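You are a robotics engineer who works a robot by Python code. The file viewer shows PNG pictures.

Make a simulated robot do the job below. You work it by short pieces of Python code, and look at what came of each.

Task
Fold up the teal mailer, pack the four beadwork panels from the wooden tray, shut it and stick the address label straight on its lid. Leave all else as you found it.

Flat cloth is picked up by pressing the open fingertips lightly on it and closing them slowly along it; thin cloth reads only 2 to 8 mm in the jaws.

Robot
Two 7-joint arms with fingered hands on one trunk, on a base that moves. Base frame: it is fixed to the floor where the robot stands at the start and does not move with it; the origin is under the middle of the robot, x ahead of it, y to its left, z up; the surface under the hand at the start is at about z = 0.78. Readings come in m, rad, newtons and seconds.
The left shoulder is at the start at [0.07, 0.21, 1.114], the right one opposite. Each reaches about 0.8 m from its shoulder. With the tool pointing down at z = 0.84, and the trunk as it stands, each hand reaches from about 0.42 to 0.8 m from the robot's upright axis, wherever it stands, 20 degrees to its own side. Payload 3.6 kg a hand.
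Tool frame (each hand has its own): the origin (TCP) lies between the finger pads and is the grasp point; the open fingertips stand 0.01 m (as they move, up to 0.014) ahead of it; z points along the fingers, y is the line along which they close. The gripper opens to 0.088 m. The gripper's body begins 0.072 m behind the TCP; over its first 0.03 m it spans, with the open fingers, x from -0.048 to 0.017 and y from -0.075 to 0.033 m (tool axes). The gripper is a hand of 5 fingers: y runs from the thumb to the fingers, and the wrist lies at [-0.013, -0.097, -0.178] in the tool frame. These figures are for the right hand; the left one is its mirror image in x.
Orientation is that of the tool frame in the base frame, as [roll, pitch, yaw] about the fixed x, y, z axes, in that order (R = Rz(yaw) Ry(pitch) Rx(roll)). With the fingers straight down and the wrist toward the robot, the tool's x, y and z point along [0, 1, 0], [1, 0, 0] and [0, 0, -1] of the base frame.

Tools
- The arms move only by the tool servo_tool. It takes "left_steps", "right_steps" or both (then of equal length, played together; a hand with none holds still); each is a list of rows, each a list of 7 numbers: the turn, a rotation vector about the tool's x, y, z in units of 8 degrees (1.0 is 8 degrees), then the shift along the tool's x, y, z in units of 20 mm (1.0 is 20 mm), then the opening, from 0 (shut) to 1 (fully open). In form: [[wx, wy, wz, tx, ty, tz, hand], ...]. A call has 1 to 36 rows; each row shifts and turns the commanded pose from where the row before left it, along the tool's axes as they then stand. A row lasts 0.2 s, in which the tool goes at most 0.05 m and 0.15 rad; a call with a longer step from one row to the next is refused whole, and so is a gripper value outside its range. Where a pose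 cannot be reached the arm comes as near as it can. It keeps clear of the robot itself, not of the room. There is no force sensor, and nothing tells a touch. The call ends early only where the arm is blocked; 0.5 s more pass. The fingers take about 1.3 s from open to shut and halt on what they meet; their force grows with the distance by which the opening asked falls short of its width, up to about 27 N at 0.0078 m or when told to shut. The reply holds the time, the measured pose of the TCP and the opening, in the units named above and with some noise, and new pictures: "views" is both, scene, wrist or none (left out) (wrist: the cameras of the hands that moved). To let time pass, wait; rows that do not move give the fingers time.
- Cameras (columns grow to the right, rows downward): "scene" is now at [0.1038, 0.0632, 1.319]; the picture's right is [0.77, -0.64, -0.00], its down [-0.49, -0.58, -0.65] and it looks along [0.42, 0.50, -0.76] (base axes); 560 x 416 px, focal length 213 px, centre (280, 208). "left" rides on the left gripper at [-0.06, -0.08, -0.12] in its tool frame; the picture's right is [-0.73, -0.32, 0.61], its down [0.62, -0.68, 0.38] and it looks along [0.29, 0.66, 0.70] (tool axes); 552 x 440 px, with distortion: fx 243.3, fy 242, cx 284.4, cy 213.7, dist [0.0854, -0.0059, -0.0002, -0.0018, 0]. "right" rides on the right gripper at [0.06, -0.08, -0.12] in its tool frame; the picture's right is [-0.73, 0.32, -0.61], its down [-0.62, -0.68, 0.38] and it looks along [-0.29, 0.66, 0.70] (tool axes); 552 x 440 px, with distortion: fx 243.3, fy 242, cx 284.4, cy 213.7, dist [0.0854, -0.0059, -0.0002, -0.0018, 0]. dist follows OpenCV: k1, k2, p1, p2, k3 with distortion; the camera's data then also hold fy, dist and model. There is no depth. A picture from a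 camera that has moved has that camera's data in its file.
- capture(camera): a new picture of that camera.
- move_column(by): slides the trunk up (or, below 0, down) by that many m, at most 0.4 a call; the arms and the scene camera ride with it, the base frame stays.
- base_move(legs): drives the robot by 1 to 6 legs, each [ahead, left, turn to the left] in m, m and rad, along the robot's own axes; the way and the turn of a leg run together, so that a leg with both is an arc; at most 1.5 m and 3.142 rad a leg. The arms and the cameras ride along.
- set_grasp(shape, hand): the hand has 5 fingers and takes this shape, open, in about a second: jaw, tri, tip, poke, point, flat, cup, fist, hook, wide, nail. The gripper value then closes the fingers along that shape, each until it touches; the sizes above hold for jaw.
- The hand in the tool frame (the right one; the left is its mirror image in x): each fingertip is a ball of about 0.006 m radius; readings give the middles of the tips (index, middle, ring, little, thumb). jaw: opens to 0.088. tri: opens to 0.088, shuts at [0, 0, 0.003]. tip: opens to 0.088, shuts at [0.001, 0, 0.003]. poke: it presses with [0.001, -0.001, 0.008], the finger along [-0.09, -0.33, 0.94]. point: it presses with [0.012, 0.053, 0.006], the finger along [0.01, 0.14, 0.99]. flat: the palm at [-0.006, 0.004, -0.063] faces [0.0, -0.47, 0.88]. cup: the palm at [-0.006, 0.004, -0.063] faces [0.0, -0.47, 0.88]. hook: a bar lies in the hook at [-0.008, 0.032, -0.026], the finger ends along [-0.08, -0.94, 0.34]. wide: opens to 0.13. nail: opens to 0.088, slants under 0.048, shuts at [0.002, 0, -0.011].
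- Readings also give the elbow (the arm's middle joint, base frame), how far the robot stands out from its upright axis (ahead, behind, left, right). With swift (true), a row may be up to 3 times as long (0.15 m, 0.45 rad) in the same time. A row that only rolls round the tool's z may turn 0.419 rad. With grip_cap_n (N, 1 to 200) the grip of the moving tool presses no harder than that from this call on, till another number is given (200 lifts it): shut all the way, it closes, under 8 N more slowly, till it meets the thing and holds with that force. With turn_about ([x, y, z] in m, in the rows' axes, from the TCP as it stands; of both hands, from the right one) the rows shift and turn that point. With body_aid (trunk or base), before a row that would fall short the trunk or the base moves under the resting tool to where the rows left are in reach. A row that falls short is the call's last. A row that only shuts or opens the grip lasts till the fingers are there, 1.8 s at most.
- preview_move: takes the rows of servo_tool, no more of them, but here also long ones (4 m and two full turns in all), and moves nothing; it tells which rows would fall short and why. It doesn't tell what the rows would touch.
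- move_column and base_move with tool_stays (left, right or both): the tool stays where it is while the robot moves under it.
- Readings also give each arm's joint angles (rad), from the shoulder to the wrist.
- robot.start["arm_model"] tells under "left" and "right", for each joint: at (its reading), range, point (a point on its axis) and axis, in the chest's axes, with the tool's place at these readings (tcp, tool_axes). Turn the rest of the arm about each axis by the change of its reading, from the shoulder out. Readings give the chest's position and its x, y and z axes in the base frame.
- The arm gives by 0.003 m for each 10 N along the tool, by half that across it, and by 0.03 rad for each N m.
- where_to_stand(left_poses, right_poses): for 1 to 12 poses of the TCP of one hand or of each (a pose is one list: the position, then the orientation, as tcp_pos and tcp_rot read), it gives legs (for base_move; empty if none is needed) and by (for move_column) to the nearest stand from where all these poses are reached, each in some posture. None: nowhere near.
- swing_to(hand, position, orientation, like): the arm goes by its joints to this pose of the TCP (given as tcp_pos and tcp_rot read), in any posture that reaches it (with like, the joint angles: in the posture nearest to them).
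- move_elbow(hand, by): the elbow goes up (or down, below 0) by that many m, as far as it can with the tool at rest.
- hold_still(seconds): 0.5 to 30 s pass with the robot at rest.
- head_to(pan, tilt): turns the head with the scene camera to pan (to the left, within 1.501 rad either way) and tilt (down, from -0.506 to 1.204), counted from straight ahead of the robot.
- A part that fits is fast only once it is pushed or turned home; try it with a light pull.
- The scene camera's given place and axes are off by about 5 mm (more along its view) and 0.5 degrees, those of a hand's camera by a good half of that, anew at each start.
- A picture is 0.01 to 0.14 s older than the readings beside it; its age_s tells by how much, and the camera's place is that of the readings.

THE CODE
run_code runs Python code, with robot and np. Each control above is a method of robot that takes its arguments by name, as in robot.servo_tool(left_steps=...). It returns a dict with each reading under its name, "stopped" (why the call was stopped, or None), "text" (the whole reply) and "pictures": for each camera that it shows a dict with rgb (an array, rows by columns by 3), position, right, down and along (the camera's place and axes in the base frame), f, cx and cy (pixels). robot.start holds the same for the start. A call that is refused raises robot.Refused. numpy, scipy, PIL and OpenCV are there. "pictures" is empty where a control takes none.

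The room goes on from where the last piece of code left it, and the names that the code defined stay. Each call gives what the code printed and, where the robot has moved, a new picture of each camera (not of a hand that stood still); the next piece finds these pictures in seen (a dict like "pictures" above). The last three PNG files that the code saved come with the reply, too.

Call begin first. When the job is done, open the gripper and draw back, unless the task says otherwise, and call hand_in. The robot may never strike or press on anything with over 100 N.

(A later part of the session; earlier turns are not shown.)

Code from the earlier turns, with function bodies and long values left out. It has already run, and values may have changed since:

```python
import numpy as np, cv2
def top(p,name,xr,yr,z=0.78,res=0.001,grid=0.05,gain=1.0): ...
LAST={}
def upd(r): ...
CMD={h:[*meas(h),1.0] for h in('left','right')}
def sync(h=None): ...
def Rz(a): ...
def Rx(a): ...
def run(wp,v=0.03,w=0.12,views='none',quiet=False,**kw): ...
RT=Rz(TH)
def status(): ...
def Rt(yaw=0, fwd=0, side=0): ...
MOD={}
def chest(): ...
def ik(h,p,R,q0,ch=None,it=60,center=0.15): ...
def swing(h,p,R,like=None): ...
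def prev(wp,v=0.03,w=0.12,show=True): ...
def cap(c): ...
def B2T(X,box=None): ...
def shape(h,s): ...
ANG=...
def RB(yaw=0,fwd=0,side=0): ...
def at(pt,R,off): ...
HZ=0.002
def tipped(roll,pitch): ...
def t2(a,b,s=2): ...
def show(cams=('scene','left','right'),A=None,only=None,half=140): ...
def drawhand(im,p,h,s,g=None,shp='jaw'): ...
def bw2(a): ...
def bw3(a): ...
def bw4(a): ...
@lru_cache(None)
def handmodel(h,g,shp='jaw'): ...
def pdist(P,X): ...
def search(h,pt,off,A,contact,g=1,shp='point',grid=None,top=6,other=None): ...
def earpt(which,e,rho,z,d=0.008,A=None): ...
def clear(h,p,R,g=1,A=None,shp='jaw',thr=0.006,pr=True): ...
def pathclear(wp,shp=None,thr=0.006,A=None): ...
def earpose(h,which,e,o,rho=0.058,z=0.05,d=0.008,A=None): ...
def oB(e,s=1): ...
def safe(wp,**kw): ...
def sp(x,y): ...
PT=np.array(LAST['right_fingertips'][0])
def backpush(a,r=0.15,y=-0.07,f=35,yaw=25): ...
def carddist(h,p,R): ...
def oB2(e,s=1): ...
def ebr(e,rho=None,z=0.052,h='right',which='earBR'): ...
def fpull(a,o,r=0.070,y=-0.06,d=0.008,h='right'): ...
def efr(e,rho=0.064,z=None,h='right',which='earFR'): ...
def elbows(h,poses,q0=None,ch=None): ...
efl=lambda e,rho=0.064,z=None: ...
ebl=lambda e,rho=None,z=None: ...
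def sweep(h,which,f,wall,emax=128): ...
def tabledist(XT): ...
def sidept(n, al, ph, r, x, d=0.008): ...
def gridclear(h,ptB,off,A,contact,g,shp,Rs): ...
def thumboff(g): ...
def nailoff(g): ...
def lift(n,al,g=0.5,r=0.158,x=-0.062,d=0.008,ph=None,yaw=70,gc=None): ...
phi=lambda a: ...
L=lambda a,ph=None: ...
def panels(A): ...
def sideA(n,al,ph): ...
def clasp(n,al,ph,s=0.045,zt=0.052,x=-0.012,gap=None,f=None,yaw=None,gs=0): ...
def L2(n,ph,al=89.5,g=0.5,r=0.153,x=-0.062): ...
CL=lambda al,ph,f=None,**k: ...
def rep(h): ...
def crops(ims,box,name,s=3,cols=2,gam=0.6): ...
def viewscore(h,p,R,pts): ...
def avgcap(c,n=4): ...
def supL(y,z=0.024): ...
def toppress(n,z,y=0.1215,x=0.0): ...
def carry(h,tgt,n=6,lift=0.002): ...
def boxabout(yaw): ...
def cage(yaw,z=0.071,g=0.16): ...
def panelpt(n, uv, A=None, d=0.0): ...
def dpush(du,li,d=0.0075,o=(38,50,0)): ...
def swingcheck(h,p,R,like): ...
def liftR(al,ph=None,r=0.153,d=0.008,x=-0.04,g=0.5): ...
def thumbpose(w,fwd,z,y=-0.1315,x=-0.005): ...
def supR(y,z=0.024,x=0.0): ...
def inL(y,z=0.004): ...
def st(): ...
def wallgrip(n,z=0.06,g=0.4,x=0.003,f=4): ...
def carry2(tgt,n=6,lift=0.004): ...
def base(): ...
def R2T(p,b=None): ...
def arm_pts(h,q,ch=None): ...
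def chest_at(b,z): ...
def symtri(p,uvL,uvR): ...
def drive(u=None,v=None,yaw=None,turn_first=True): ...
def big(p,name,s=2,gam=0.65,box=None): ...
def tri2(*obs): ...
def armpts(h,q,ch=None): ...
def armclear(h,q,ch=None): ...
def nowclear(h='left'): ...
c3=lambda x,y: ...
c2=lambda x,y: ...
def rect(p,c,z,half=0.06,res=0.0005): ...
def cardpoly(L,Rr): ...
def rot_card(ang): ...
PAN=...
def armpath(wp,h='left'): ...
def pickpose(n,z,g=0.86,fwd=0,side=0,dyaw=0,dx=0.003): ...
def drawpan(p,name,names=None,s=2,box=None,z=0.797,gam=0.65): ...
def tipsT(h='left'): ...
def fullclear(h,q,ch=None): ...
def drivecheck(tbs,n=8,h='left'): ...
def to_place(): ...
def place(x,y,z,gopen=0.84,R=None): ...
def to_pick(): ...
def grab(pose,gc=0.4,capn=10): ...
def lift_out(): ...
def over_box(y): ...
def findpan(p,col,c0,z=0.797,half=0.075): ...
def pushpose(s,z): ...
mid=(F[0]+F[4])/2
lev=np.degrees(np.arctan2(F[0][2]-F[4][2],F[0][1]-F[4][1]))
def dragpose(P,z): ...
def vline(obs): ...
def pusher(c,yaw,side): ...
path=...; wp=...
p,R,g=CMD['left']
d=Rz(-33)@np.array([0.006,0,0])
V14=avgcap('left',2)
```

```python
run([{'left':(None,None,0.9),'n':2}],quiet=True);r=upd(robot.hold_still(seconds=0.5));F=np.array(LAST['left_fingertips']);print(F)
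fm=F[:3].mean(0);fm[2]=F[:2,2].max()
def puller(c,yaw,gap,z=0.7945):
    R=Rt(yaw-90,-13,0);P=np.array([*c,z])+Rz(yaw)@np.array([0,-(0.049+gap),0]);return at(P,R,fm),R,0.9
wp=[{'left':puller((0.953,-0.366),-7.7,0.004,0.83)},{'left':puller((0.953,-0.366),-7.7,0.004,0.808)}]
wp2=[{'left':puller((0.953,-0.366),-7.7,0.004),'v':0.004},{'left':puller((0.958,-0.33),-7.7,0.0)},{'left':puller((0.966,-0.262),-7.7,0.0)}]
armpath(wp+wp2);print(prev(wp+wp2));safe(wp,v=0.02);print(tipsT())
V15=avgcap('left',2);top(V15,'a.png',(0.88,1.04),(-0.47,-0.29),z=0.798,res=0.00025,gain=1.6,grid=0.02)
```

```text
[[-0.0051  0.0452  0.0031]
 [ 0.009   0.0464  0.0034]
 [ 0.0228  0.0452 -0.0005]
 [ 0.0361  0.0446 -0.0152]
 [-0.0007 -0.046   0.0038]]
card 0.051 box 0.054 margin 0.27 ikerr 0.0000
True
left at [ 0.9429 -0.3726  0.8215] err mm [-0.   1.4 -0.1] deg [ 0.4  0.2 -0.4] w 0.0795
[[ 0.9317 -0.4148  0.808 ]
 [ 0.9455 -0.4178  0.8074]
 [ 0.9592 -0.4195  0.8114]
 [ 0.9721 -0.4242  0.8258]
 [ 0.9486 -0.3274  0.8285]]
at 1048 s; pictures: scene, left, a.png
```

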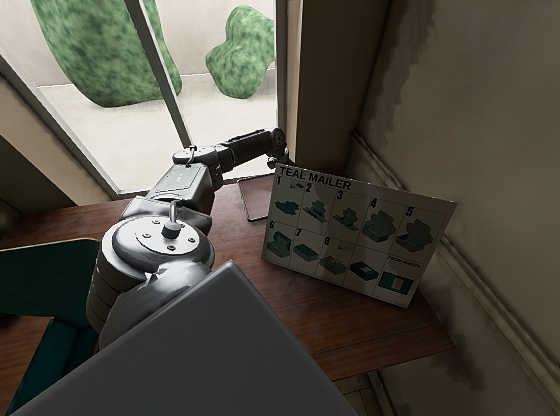

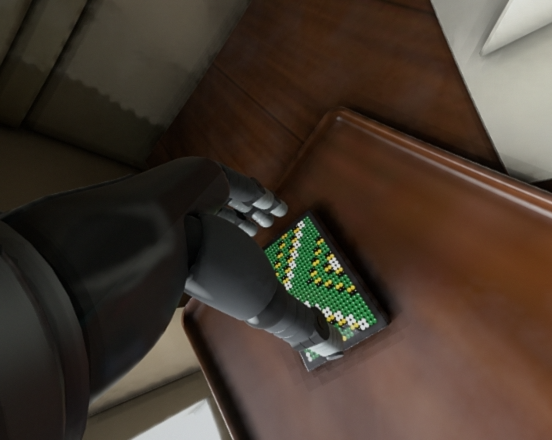

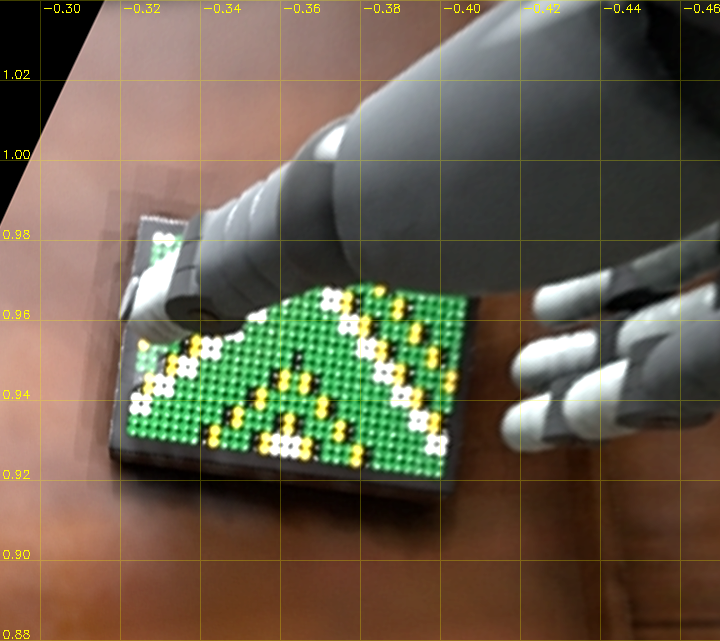

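```python
safe(wp2[:1]);print(tipsT())
safe(wp2[1:],v=0.01)
p,R,g=CMD['left']
safe([{'left':(p+[0,-0.005,0],R,g)},{'left':(p+[0,-0.005,0.04],R,g)},{'left':(np.array([0.975,-0.23,0.87]),Rt(-55,0),0.84)}],v=0.02)
V16=avgcap('left',2);big(V16,'b.png');top(V16,'a.png',(0.88,1.08),(-0.42,-0.18),z=0.798,res=0.00025,gain=1.6,grid=0.02)
P,a=findpan(V16,'green',(0.965,-0.27),0.798)
```

```text
left at [ 0.9414 -0.3717  0.8081] err mm [-1.5  2.4  0. ] deg [ 0.3  0.2 -0.2] w 0.0795
[[ 0.9304 -0.4138  0.7947]
 [ 0.9442 -0.4169  0.7941]
 [ 0.9579 -0.4185  0.7981]
 [ 0.9707 -0.4231  0.8125]
 [ 0.9471 -0.3264  0.815 ]]
left at [ 0.9572 -0.2657  0.8079] err mm [ 0.7  0.4 -0.2] deg [ 0.3  0.2 -0.2] w 0.0795
left at [ 0.9741 -0.2305  0.8709] err mm [-0.9 -0.5  0.9] deg [-0.   0.1 -0.1] w 0.0754
green 0.9686 -0.2626 short-axis yaw -11.1 size 54.2 81.7
at 1055 s; pictures: scene, left, b.png, a.png
```

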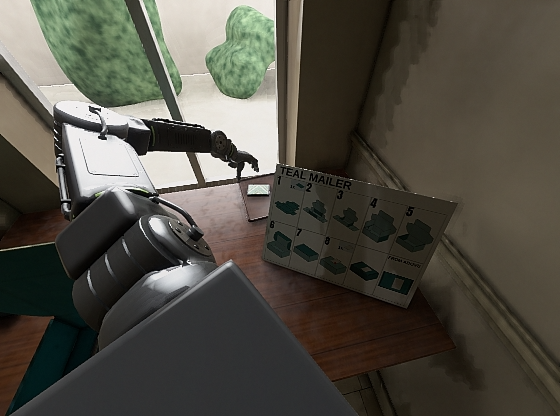

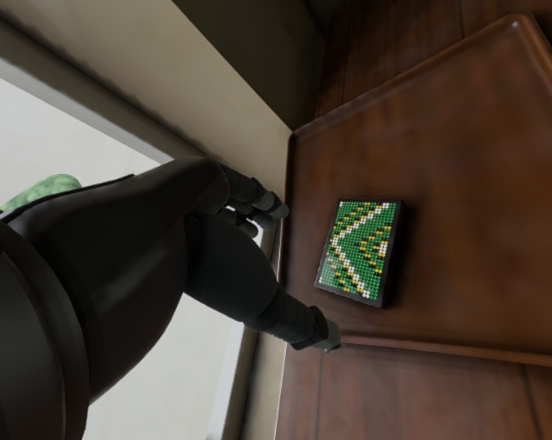

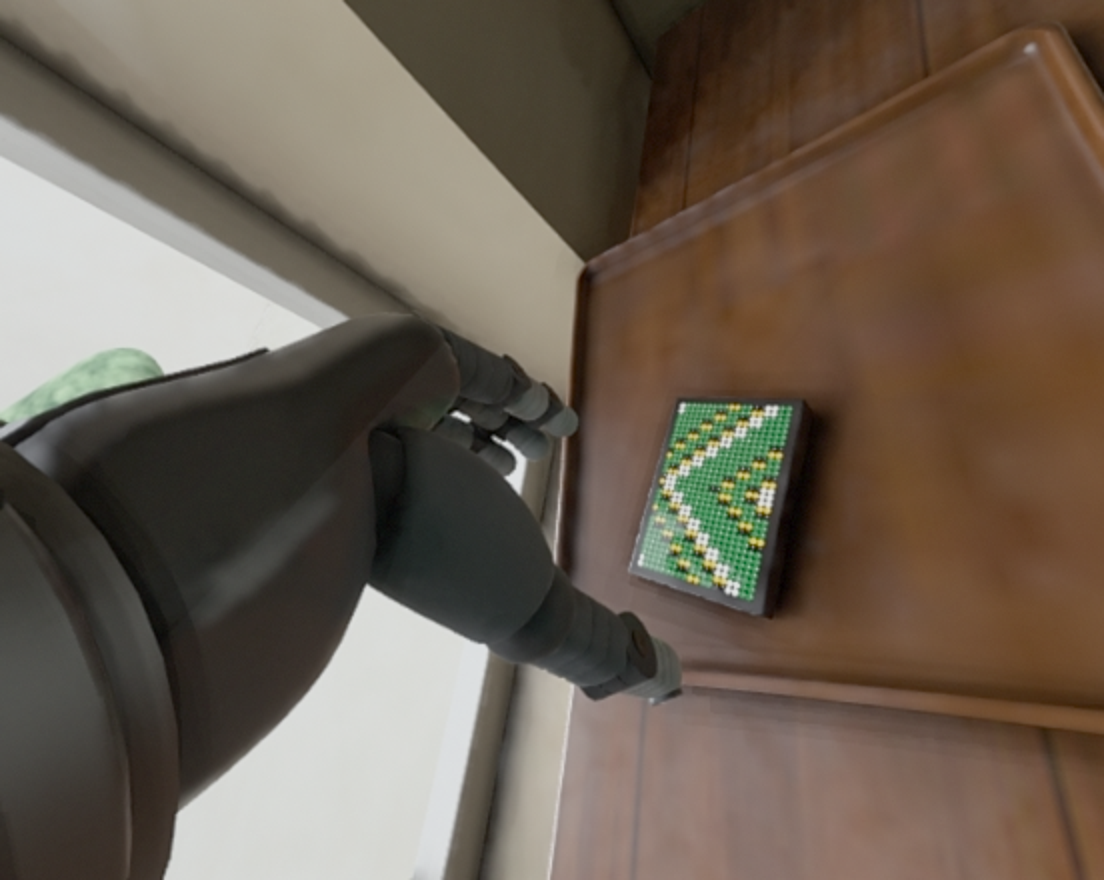

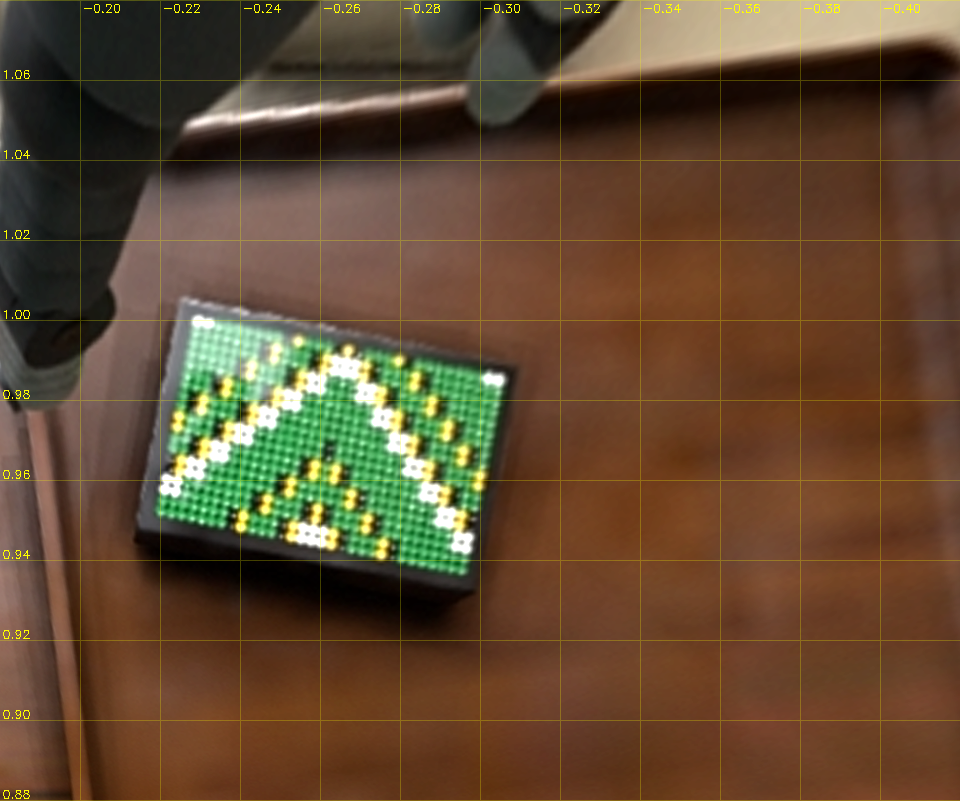

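```python
PAN['green']=((0.9683,-0.2622),-11.1)
r=upd(robot.move_column(by=0.03));sync('left');sync('right')
wp=[{'left':(np.array([0.972,-0.245,0.87]),Rt(-30,0),0.84)},{'left':pickpose('green',0.825,g=0.84)}]
armpath(wp);safe(wp,v=0.025,w=0.1);print(nowclear())
V17=avgcap('left',2);drawpan(V17,'b.png',['green'])
grab(pickpose('green',0.7915,g=0.84))
```

```text
card 0.068 box 0.059 margin 0.61 ikerr 0.0000
left at [ 0.9686 -0.2658  0.8275] err mm [ 0.9 -0.6 -0.5] deg [-0.   0.2 -0.1] w 0.0753
(0.068, 17, 0.06, 5)
left at [ 0.9687 -0.266   0.7943] err mm [ 1.  -0.9 -0.2] deg [ 0.1  0.  -0.3] w 0.0752
[0.7911 0.7913 0.7945 0.8076 0.7915]
w 0.054
left at [ 0.9676 -0.2656  0.8457] err mm [-0.1 -0.4  1.2] deg [ 0.1  0.  -0.3] w 0.054
at 1063 s; pictures: scene, right, left, b.png, a.png
```

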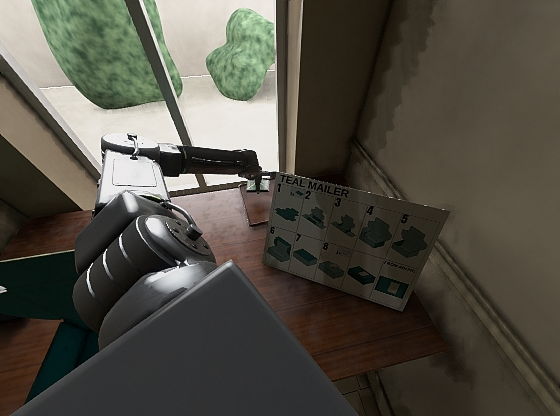

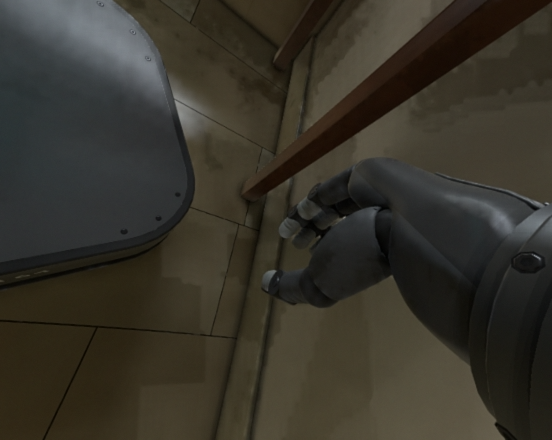

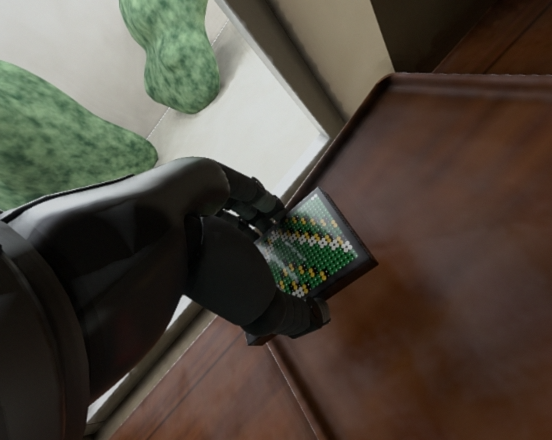

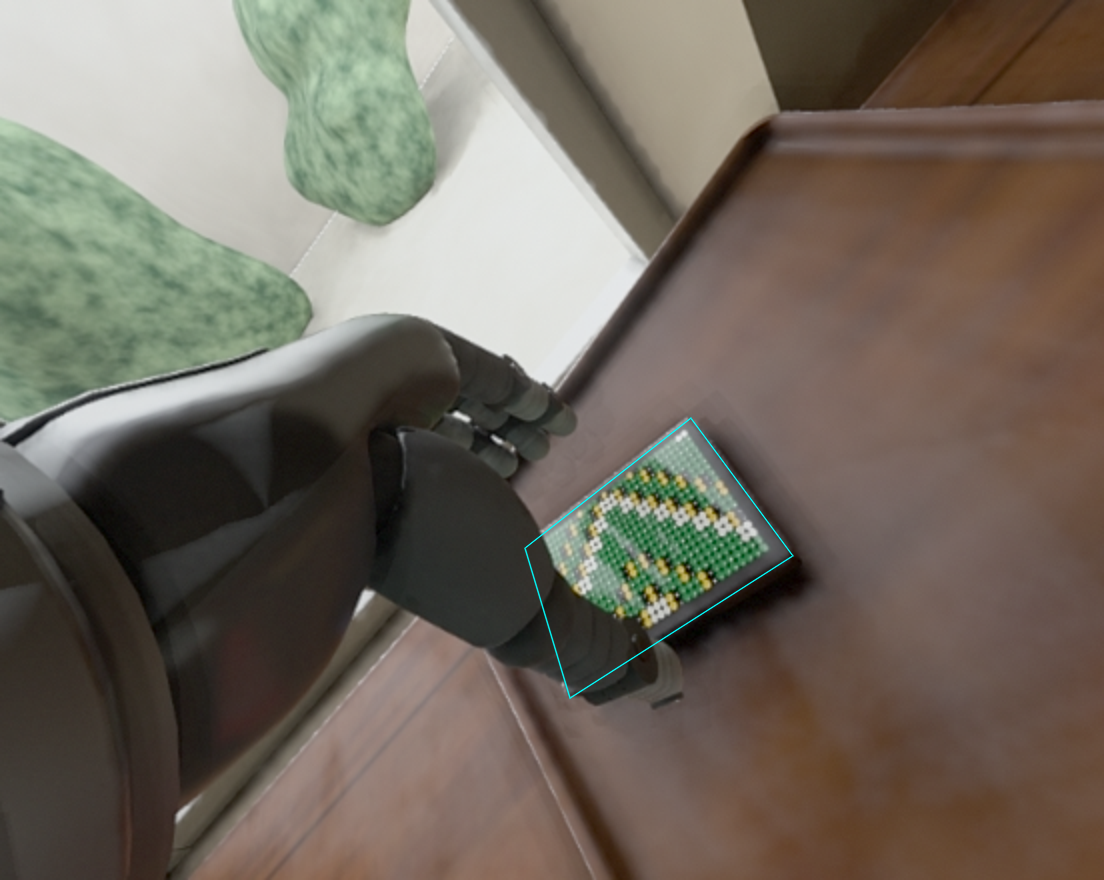

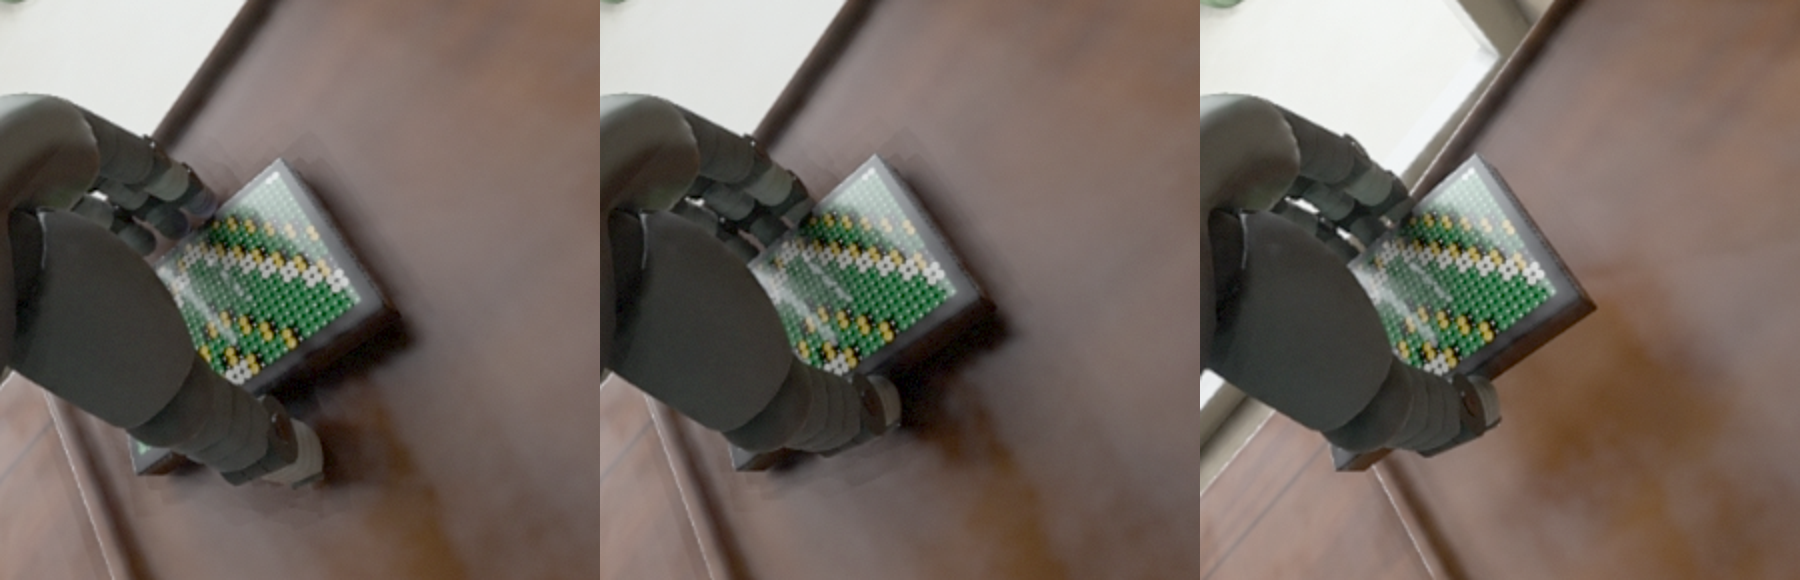

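```python
lift_out();assert LAST['left_gripper_width']>0.0505
to_place();over_box(0.033);assert LAST['left_gripper_width']>0.0505
place(0.012,0.034,0.0252,gopen=0.8)
big(cap('left'),'b.png',gam=0.55)
```

```text
card 0.072 box 0.064 margin 0.70 ikerr 0.0000
left at [ 0.9711 -0.2109  0.8795] err mm [ 1.1 -0.9 -0.5] deg [ 0.1 -0.  -0.2] w 0.0541
card 0.119 box 0.148 margin 0.27 ikerr 0.0000
left at [ 0.9291 -0.1792  0.9795] err mm [-0.9  0.8 -0.5] deg [-0.3 -0.4  0.2] w 0.0539
[0.845, 1.766, -1.456, 1.44, 2.592, -0.679, -1.374] (0.146, 28, 0.148, 5)
card 0.093 box 0.154 margin 0.31 ikerr 0.0000
left at [ 0.8383 -0.1679  1.0494] err mm [-1.7  2.1 -0.6] deg [ 0.2 -0.1 -0.1] w 0.0539
drive to (-0.07, -0.15, np.float64(-59.44546805327824)) card 0.088 box 0.065
drive to (-0.07, -0.12, -28) card 0.220 box 0.037
None [ -0.07   -0.114 -27.99 ] 0.0546
card 0.411 box 0.056 margin 0.36 ikerr 0.0000
left at [0.4896 0.1626 0.9491] err mm [ 0.3 -1.8 -0.9] deg [-0.1  0.   0. ] w 0.0545
fit [0.4898 0.1314] -0.11 {} n [283, 159] med 0.56
card 0.368 box 0.023 margin 0.20 ikerr 0.0000
left at [0.5037 0.1632 0.8054] err mm [ 1.9 -2.2  0.2] deg [-0.  -0.1  0.1] w 0.0547
tips [array([ 0.0096, -0.0026,  0.0215]), array([0.014 , 0.0625, 0.0227])]
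w 0.0723
left at [0.4896 0.1639 0.9112] err mm [-0.3 -1.5  1.2] deg [-0.  -0.1  0.1] w 0.0723
at 1086 s; pictures: scene, right, left, a.png, b.png
```

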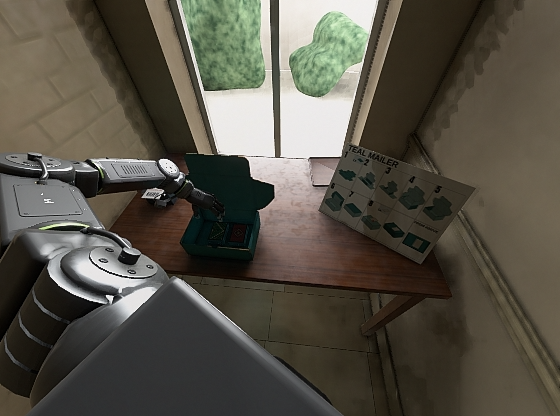

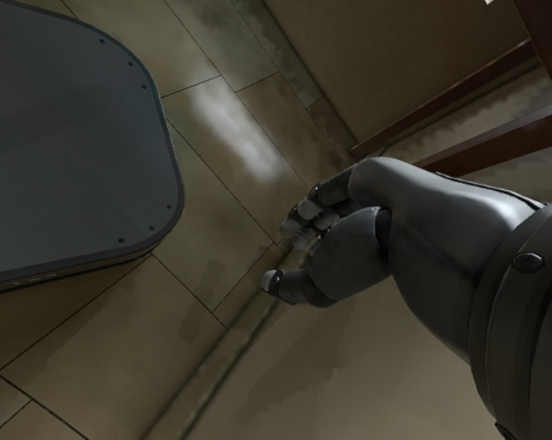

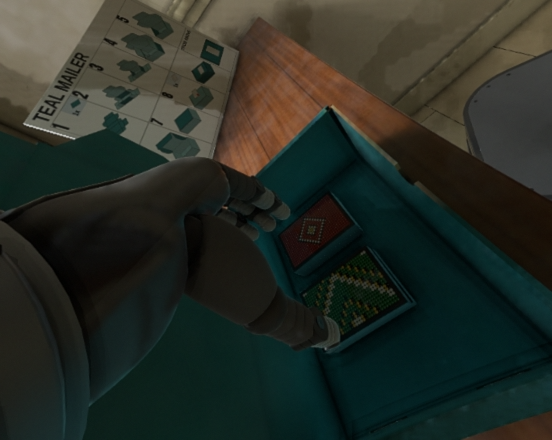

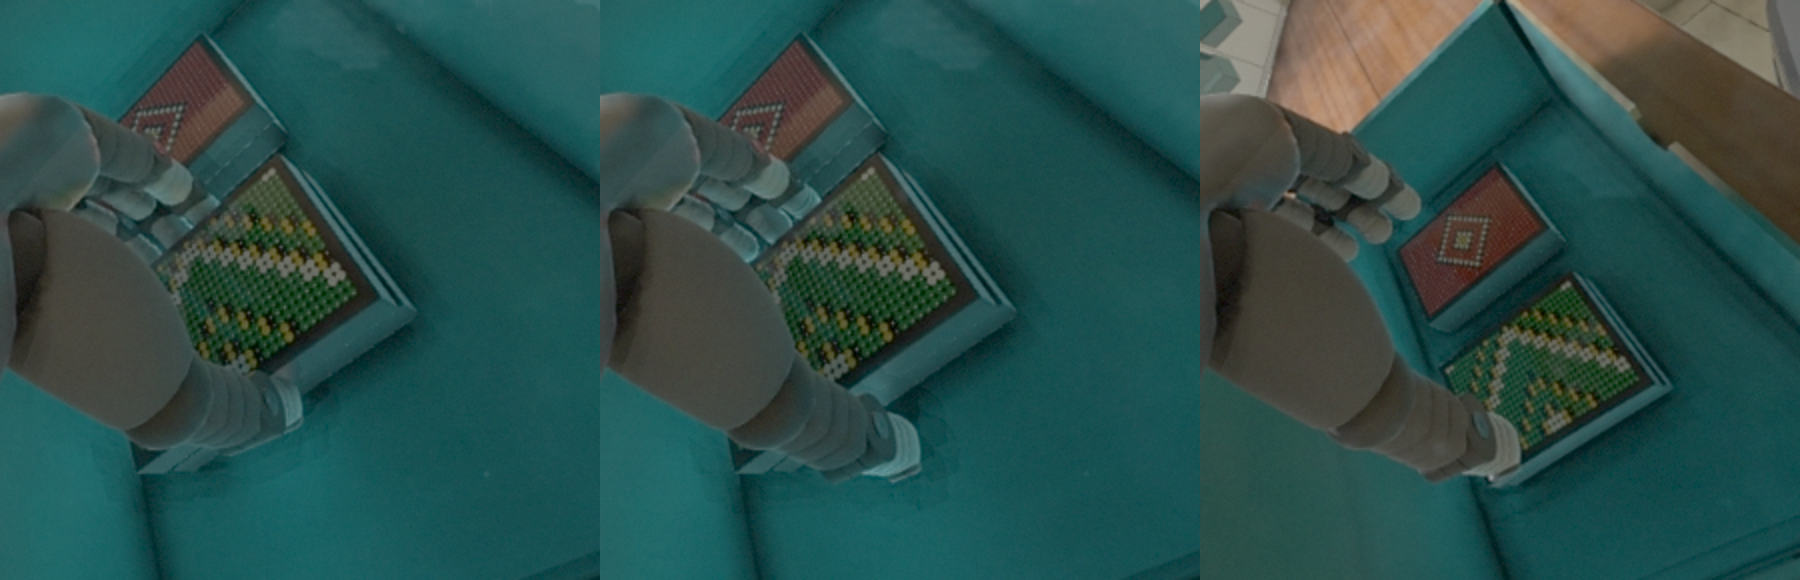

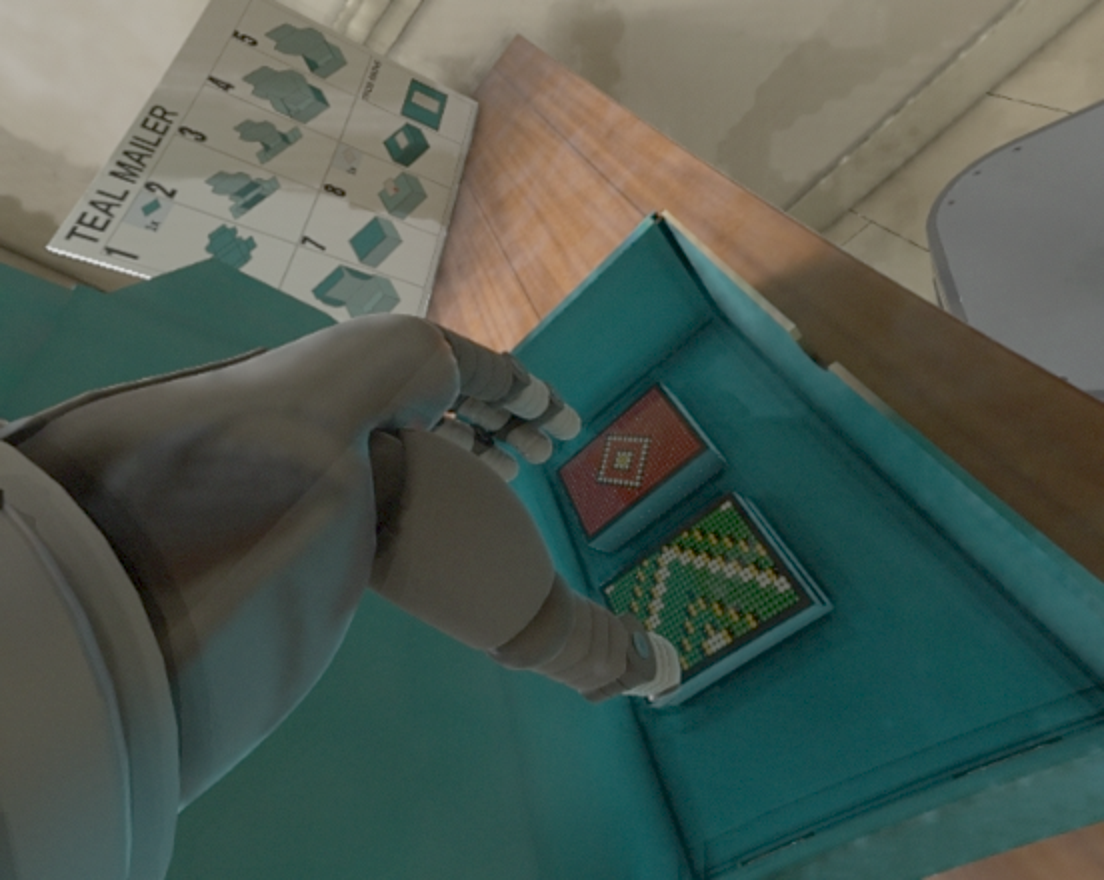

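```python
safe([{'left':(B2T([-0.03,0.10,0.22]),RB(-75,5),0.6)}],v=0.03)
print(HZ,ANG)
for k in ('lid','tuck','dustL'): print(k,np.round(panels({**ANG,'back':0,'lid':0,'tuck':0,'dustL':0})[k],4).tolist())
```

```text
left at [0.4601 0.2314 1.0014] err mm [ 0.1 -0.1  1.4] deg [ 0.1 -0.3  0.1] w 0.0529
0.002 {'front': 87.5, 'back': 83.7, 'lid': 2, 'tuck': 0, 'dustL': 0, 'dustR': -3, 'earFL': 90, 'earFR': 90, 'earBL': 90, 'earBR': 90, 'sideL': 90, 'sideR': 90, 'stripL': 0, 'stripR': 0, 'inL': 0, 'inR': 0, 'phiL': 180, 'phiR': 180}
lid [[0.165, -0.1125, 0.002], [0.325, -0.1125, 0.002], [0.325, 0.1125, 0.002], [0.165, 0.1125, 0.002]]
tuck [[0.325, -0.108, 0.002], [0.385, -0.108, 0.002], [0.397, -0.102, 0.002], [0.401, -0.09, 0.002], [0.401, 0.09, 0.002], [0.397, 0.102, 0.002], [0.385, 0.108, 0.002], [0.325, 0.108, 0.002]]
dustL [[0.166, 0.1125, 0.002], [0.17, 0.13, 0.002], [0.183, 0.15, 0.002], [0.205, 0.17, 0.002], [0.235, 0.187, 0.002], [0.292, 0.187, 0.002], [0.318, 0.1125, 0.002]]
at 1087 s; pictures: scene, left
```

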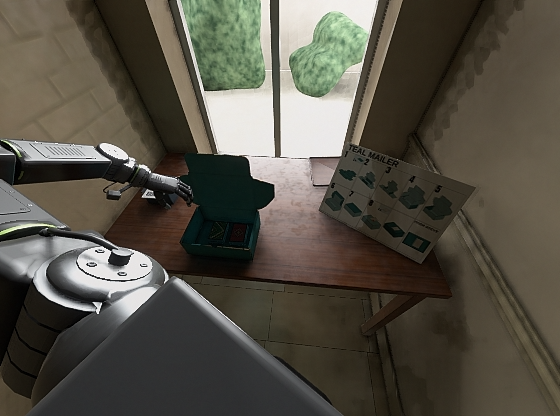

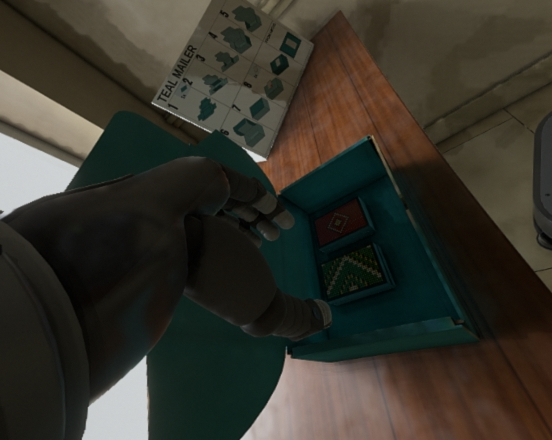

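```python
yb=base()[2]
wp=[{'left':(np.array([0.38,0.05,1.03]),Rt(-70,10),0.6)},{'left':(R2T([0.43,0.20,1.03]),Rt(yb-45,10),0.6)}]
armpath(wp);safe(wp,v=0.04)
assert drivecheck([(-0.08,0.0,yb),(-0.08,0.0,6)])>0.04
drive(-0.08,0.0,6,turn_first=False)
r=upd(robot.head_to(pan=0.1,tilt=0.85))
yb=base()[2]
wp=[{'right':(R2T([0.22,-0.28,0.75]),Rt(yb+50,10),0.3)},{'right':(R2T([0.25,-0.27,0.92]),Rt(yb+60,20),0.3)},{'right':(R2T([0.36,-0.22,1.02]),Rt(yb+60,25),0.3)}]
print(prev(wp,0.04));status()
```

```text
card 0.315 box 0.123 margin 0.04 ikerr 0.0000
left at [ 0.4049 -0.1446  1.0304] err mm [ 1.1 -4.1  0.4] deg [0.2 0.1 0.3] w 0.053
drive to (-0.08, 0.0, np.float64(-28.104676659622207)) card 0.304 box 0.143
drive to (-0.08, 0.0, 6) card 0.364 box 0.135
drive None [-8.100e-02 -4.000e-03  5.757e+00] out [0.487, 0.267, 0.505, 0.5]
True
left [0.3294 0.2417 1.03  ] z [ 0.13 -0.11 -0.99] y [ 0.77 -0.62  0.17] w 0.053 jaw q [-0.738, 2.349, 0.079, 2.262, 2.37, 0.264, -0.609] elbow [0.115 0.449 1.429]
right [ 0.1123 -0.2695  0.6117] z [-0.12 -0.13 -0.98] y [ 0.68  0.71 -0.17] w 0.0259 jaw q [0.016, 0.909, -1.424, 1.361, 2.103, 0.239, -1.354] elbow [ 0.04  -0.424  1.074]
base [-0.081 -0.004  0.   ] 5.8 chest z 1.2849 out [0.487, 0.267, 0.504, 0.501]
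at 1095 s; pictures: scene, right, left
```

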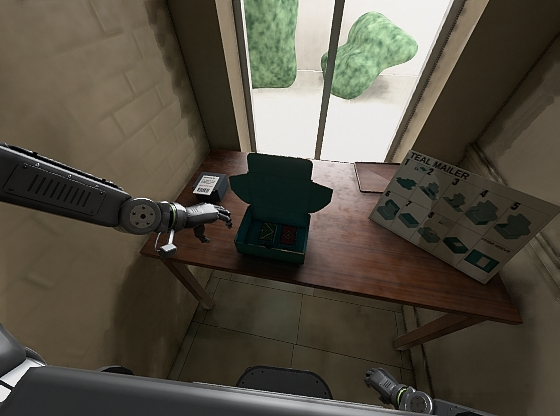

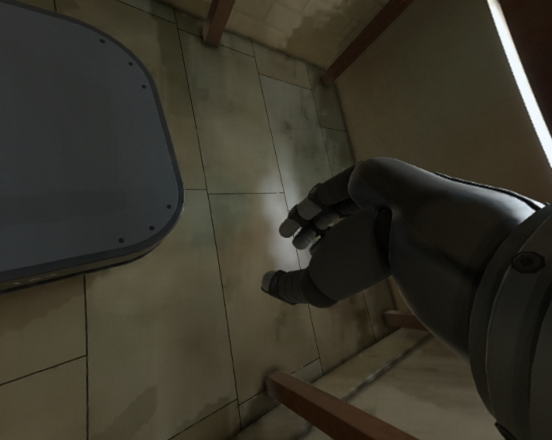

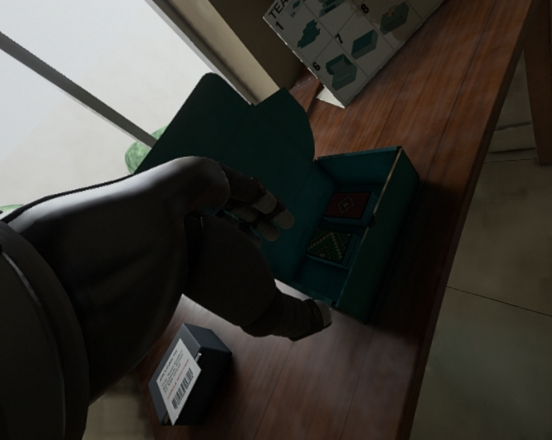

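```python
safe(wp,v=0.04)
safe([{'left':(R2T([0.47,0.24,1.05]),Rt(yb-55,15),0.6)}])
r=upd(robot.move_elbow(hand='left',by=-0.2));sync('left');sync('right')
status()
```

```text
right at [ 0.3014 -0.1846  1.0187] err mm [ 1.7  1.8 -1.3] deg [ 0.   0.2 -0.2] w 0.0259
left at [0.361  0.2828 1.0508] err mm [-1.9  0.4  0.8] deg [0.1 0.2 0.2] w 0.053
left [0.3608 0.283  1.0507] z [ 0.17 -0.19 -0.97] y [ 0.63 -0.73  0.26] w 0.053 jaw q [-1.176, 1.815, 0.82, 2.014, 2.14, -0.389, -0.792] elbow [0.035 0.516 1.307]
right [ 0.3016 -0.1842  1.0188] z [ 0.17  0.39 -0.91] y [0.38 0.82 0.42] w 0.0259 jaw q [-0.133, 1.686, -0.524, 2.26, -0.087, 0.246, 1.161] elbow [ 0.069 -0.504  1.305]
base [-0.081 -0.004  0.   ] 5.8 chest z 1.2873 out [0.522, 0.267, 0.574, 0.586]
at 1100 s; pictures: scene, right, left
```

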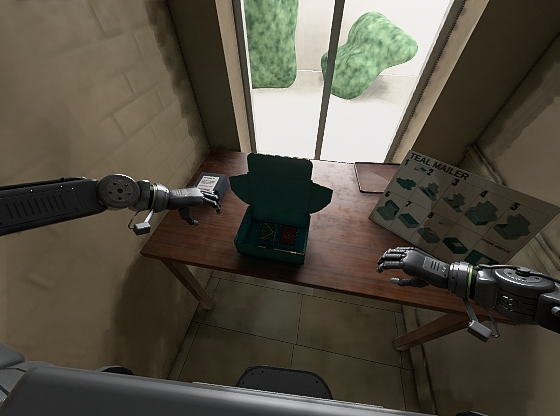

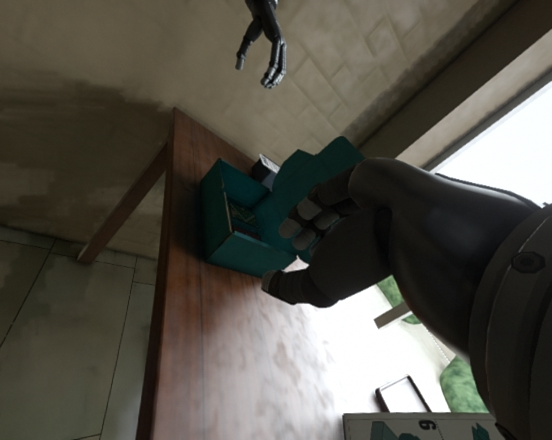

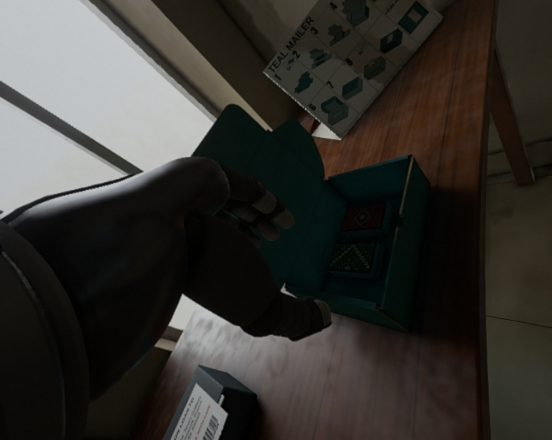

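```python
print(MOD['left']['rng'])
p,R,g=CMD['left']
q1=swingcheck('left',np.array([0.38,0.28,1.03]),R,[1.1,1.2,-1.3,1.8,2.0,-0.8,-0.7])
```

```text
[[-1.15192  2.96706]
 [-0.40143  2.56563]
 [-2.56563  2.56563]
 [ 0.03491  2.51327]
 [-2.86234  2.86234]
 [-1.41372  1.41372]
 [-3.00197  3.00197]]
q1 [ 0.95  1.29 -1.2   1.92  1.84 -0.59 -0.65] 0.0 0.6
[0.36  0.281 1.052] wrist [0.28 0.39 1.2 ] elbow [0.03 0.51 1.31] card 0.732    {}
[0.353 0.336 1.055] wrist [0.26 0.43 1.21] elbow [0.   0.52 1.31] card 0.775    {}
[0.345 0.367 1.052] wrist [0.24 0.46 1.2 ] elbow [-0.02  0.52  1.3 ] card 0.801    {}
[0.343 0.371 1.043] wrist [0.24 0.46 1.19] elbow [-0.03  0.52  1.27] card 0.802    {}
[0.351 0.352 1.033] wrist [0.25 0.45 1.18] elbow [-0.03  0.52  1.25] card 0.781    {}
[0.365 0.317 1.028] wrist [0.27 0.43 1.17] elbow [-0.    0.52  1.23] card 0.747    {}
[0.38 0.28 1.03] wrist [0.3  0.39 1.18] elbow [0.04 0.51 1.23] card 0.712    {}
at 1100 s; pictures: none, as the robot has not moved
```

```python
swing('left',np.array([0.38,0.28,1.03]),R,q1)
import itertools
PTL=PT*np.array([-1,1,1])
ANG.update(lid=2,back=84)
LS=(0.04,0.03,5)
def ikok(h,ptB,o,off,ch,q0=None):
    R=RB(*o);p=at(B2T(ptB),R,off)
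    best=None
    for q0_ in ([q0] if q0 is not None else ([[1.1,1.1,-1.3,1.7,1.8,-0.7,-0.7],[0.7,1.1,-1.2,1.6,0.5,-0.7,-1.0]] if h=='left' else [[0.7,1.1,-1.3,1.8,-0.85,0.45,1.7],[0.5,1.1,-1.2,1.6,0.2,0.8,0.6]])):
        q,e,mg,el=ik(h,p,R,np.array(q0_,float),ch,it=40)
        if best is None or (e<0.001,mg)>(best[1]<0.001,best[2]): best=(q,e,mg,el)
    return best
ch=chest_at(LS,1.28)
grid=list(itertools.product(range(-10,111,10),range(20,101,10),range(-60,61,15)));Rs=np.array([Rt(*o) for o in grid])
for s,yh in [(0.115,-0.05),(0.105,-0.03),(0.095,0.0)]:
    pt=panelpt('lid',(0.165+s,yh),{},0.0075)
    sc=np.min([gridclear('right',pt,PT,dict(tuck=t),(['index'],['lid']),1,'point',Rs) for t in (0,90,118)],0)
    print('holder',s,yh,np.round(pt,3));n=0
    for i in np.argsort(-sc)[:60]:
        q,e,mg,el=ikok('right',pt,grid[i],PT,ch)
        if e<0.001 and mg>0.25:
            print('   ',grid[i],round(sc[i],4),np.round(q,2),round(mg,2),np.round(el,2));n+=1
            if n>=4: break
```

```text
swing None [ 0.0005  0.0012 -0.0001] [-1.1, 1.902, 0.728, 1.957, 2.295, -0.353, -0.89]
holder 0.115 -0.05 [ 0.091 -0.05   0.2  ]
    (50, 70, 60) 0.0125 [ 0.15  0.33 -0.8   1.55  0.98  0.37  0.43] 0.74 [ 0.2  -0.25  0.99]
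    (40, 70, 60) 0.0087 [ 0.04  0.18 -0.69  1.55  1.09  0.41  0.14] 0.58 [ 0.17 -0.21  0.98]
    (60, 80, 60) 0.0087 [ 0.23  0.36 -0.92  1.45  0.91  0.54  0.6 ] 0.76 [ 0.22 -0.25  1.  ]
    (50, 70, 45) 0.0073 [ 0.22  0.37 -0.87  1.46  0.82  0.48  0.4 ] 0.77 [ 0.22 -0.26  1.  ]
holder 0.105 -0.03 [ 0.091 -0.03   0.19 ]
    (40, 60, 60) 0.0137 [ 0.05  0.19 -0.65  1.57  0.98  0.19  0.26] 0.6 [ 0.17 -0.21  0.98]
    (30, 60, 60) 0.0124 [-0.04  0.02 -0.56  1.56  1.11  0.26 -0.06] 0.42 [ 0.14 -0.16  0.97]
    (40, 60, 45) 0.0101 [ 0.09  0.24 -0.68  1.54  0.86  0.23  0.17] 0.64 [ 0.18 -0.22  0.98]
    (20, 70, 60) 0.0098 [ 0.06 -0.08 -0.73  1.32  1.19  0.79 -0.15] 0.32 [ 0.16 -0.13  0.98]
holder 0.095 0.0 [0.09 0.   0.18]
    (20, 60, 60) 0.0164 [ 0.02 -0.11 -0.66  1.38  1.2   0.55 -0.21] 0.29 [ 0.15 -0.12  0.98]
    (30, 50, 60) 0.0139 [-0.04 -0.03 -0.48  1.57 -0.53 -0.    1.54] 0.37 [ 0.14 -0.15  0.97]
    (30, 60, 60) 0.0126 [ 0.01 -0.03 -0.62  1.45  1.07  0.33 -0.03] 0.38 [ 0.15 -0.15  0.97]
    (20, 60, 45) 0.0108 [-0.   -0.11 -0.61  1.38  1.05  0.5  -0.35] 0.29 [ 0.14 -0.12  0.98]
at 1104 s; pictures: scene, left
```

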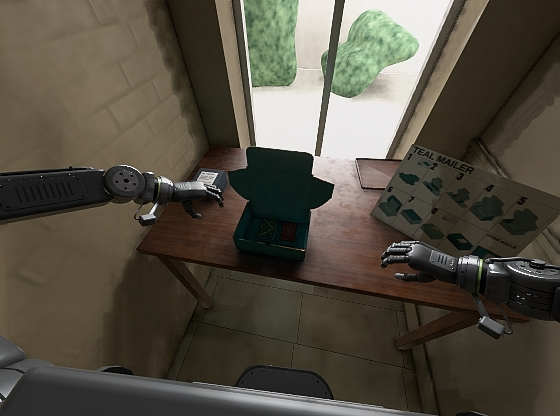

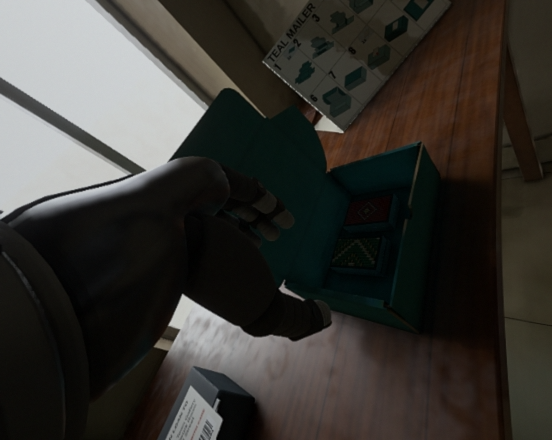

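```python
status()
P=np.array([0.42,0.33,0.93]);R=Rt(-45,15)
q1=swingcheck('left',P,R,[0.7,0.8,-1.0,1.6,1.6,-0.6,-0.5])
```

```text
left [0.3805 0.2812 1.0299] z [ 0.17 -0.19 -0.97] y [ 0.63 -0.73  0.25] w 0.053 jaw q [-1.1, 1.902, 0.728, 1.957, 2.295, -0.353, -0.89] elbow [0.054 0.507 1.295]
right [ 0.3015 -0.1844  1.0181] z [ 0.17  0.39 -0.91] y [0.37 0.82 0.42] w 0.0259 jaw q [-0.035, 1.765, -0.576, 2.306, 0.007, 0.255, 1.138] elbow [ 0.068 -0.504  1.307]
base [-0.081 -0.004  0.   ] 5.8 chest z 1.263 out [0.541, 0.267, 0.567, 0.586]
q1 [ 0.55  1.07 -0.78  1.57  1.82 -0.7  -0.9 ] 0.0 0.71
[0.379 0.281 1.032] wrist [0.3  0.39 1.18] elbow [0.06 0.51 1.3 ] card 0.714    {}
[0.375 0.368 1.034] wrist [0.27 0.46 1.19] elbow [0.01 0.52 1.29] card 0.780    {}
[0.362 0.426 1.022] wrist [0.25 0.5  1.17] elbow [-0.03  0.52  1.27] card 0.824    {}
[0.355 0.447 0.996] wrist [0.24 0.52 1.15] elbow [-0.04  0.52  1.23] card 0.835    {}
[0.363 0.433 0.964] wrist [0.25 0.52 1.11] elbow [-0.03  0.51  1.19] card 0.812    {}
[0.387 0.39  0.94 ] wrist [0.28 0.49 1.09] elbow [-0.    0.5   1.15] card 0.762    {}
[0.42 0.33 0.93] wrist [0.33 0.44 1.08] elbow [0.05 0.48 1.13] card 0.696    {}
at 1104 s; pictures: none, as the robot has not moved
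```

```python
r=swing('left',P,R,q1);print(r['text'][:400]);status()
```

```text
swing None [-0.0089  0.009   0.0064] [-1.176, 2.053, 0.567, 1.712, 2.878, -0.265, -1.436]
time: 1106.7
left_tcp_pos: [0.2623, 0.4638, 0.9364]
left_tcp_rot: [2.955, -0.022, 1.192]
left_gripper_width: 0.053
left_shape: jaw
left_fingertips: [[-0.0046, 0.0324, 0.0039], [0.0092, 0.0323, 0.0032], [0.0227, 0.0327, 0.0007], [0.0358, 0.0353, -0.0098], [0.0, -0.0317, 0.0026]]
left_joint angles: [-1.176, 2.053, 0.567, 1.712, 2.878, -0.265, -1.436]
left_elbow: [-0.0887, 0.4944, 1.2712]
right_tcp_p
left [0.4111 0.339  0.9364] z [ 0.15 -0.11 -0.98] y [ 0.72 -0.67  0.19] w 0.053 jaw q [-1.176, 2.053, 0.567, 1.712, 2.878, -0.265, -1.436] elbow [0.094 0.493 1.271]
right [ 0.3017 -0.1844  1.018 ] z [ 0.17  0.39 -0.91] y [0.38 0.82 0.42] w 0.0259 jaw q [0.038, 1.855, -0.586, 2.347, 0.099, 0.278, 1.136] elbow [ 0.063 -0.497  1.306]
base [-0.081 -0.004  0.   ] 5.8 chest z 1.2335 out [0.578, 0.267, 0.548, 0.583]
at 1107 s; pictures: scene, left
```

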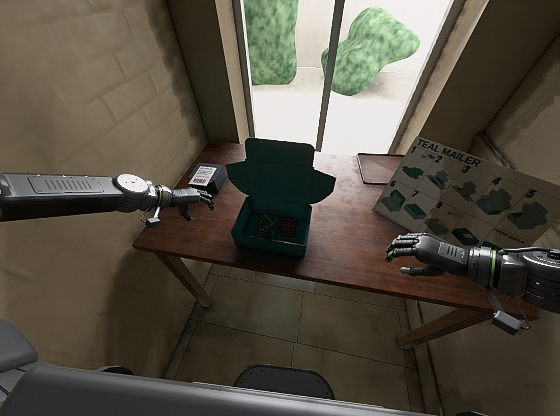

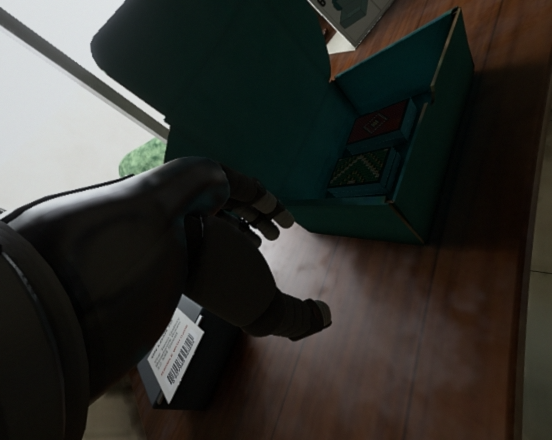

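```python
def qs(h='left'): print(h,LAST[h+'_joint angles'],'elbow(robot)',np.round(Rz(-base()[2])@(RT.T@np.array(LAST[h+'_elbow'])-chest()[0]),3),'chest',round(chest()[0][2],3))
zs=chest()[0][2]
wp=[{'left':(R2T([0.44,0.30,zs-0.22]),Rt(yb-45,10),0.6)},{'left':(R2T([0.32,0.31,zs-0.23]),Rt(yb-45,10),0.6)}]
print(prev(wp));run(wp,v=0.02);qs()
r=upd(robot.move_elbow(hand='left',by=float(zs-LAST['left_elbow'][2])));sync('left');qs()
```

```text
True
left at [0.2065 0.3372 1.0044] err mm [-0.2  0.2  0.9] deg [-0.1 -0.3  0.3] w 0.053
left [0.539, 2.037, -1.126, 2.419, 2.456, -0.218, -1.173] elbow(robot) [0.02  0.498 0.103] chest 1.236
left [1.37, 1.993, -1.695, 2.424, 1.854, -0.562, -0.63] elbow(robot) [-0.027  0.5    0.015] chest 1.227
at 1111 s; pictures: scene, left
```

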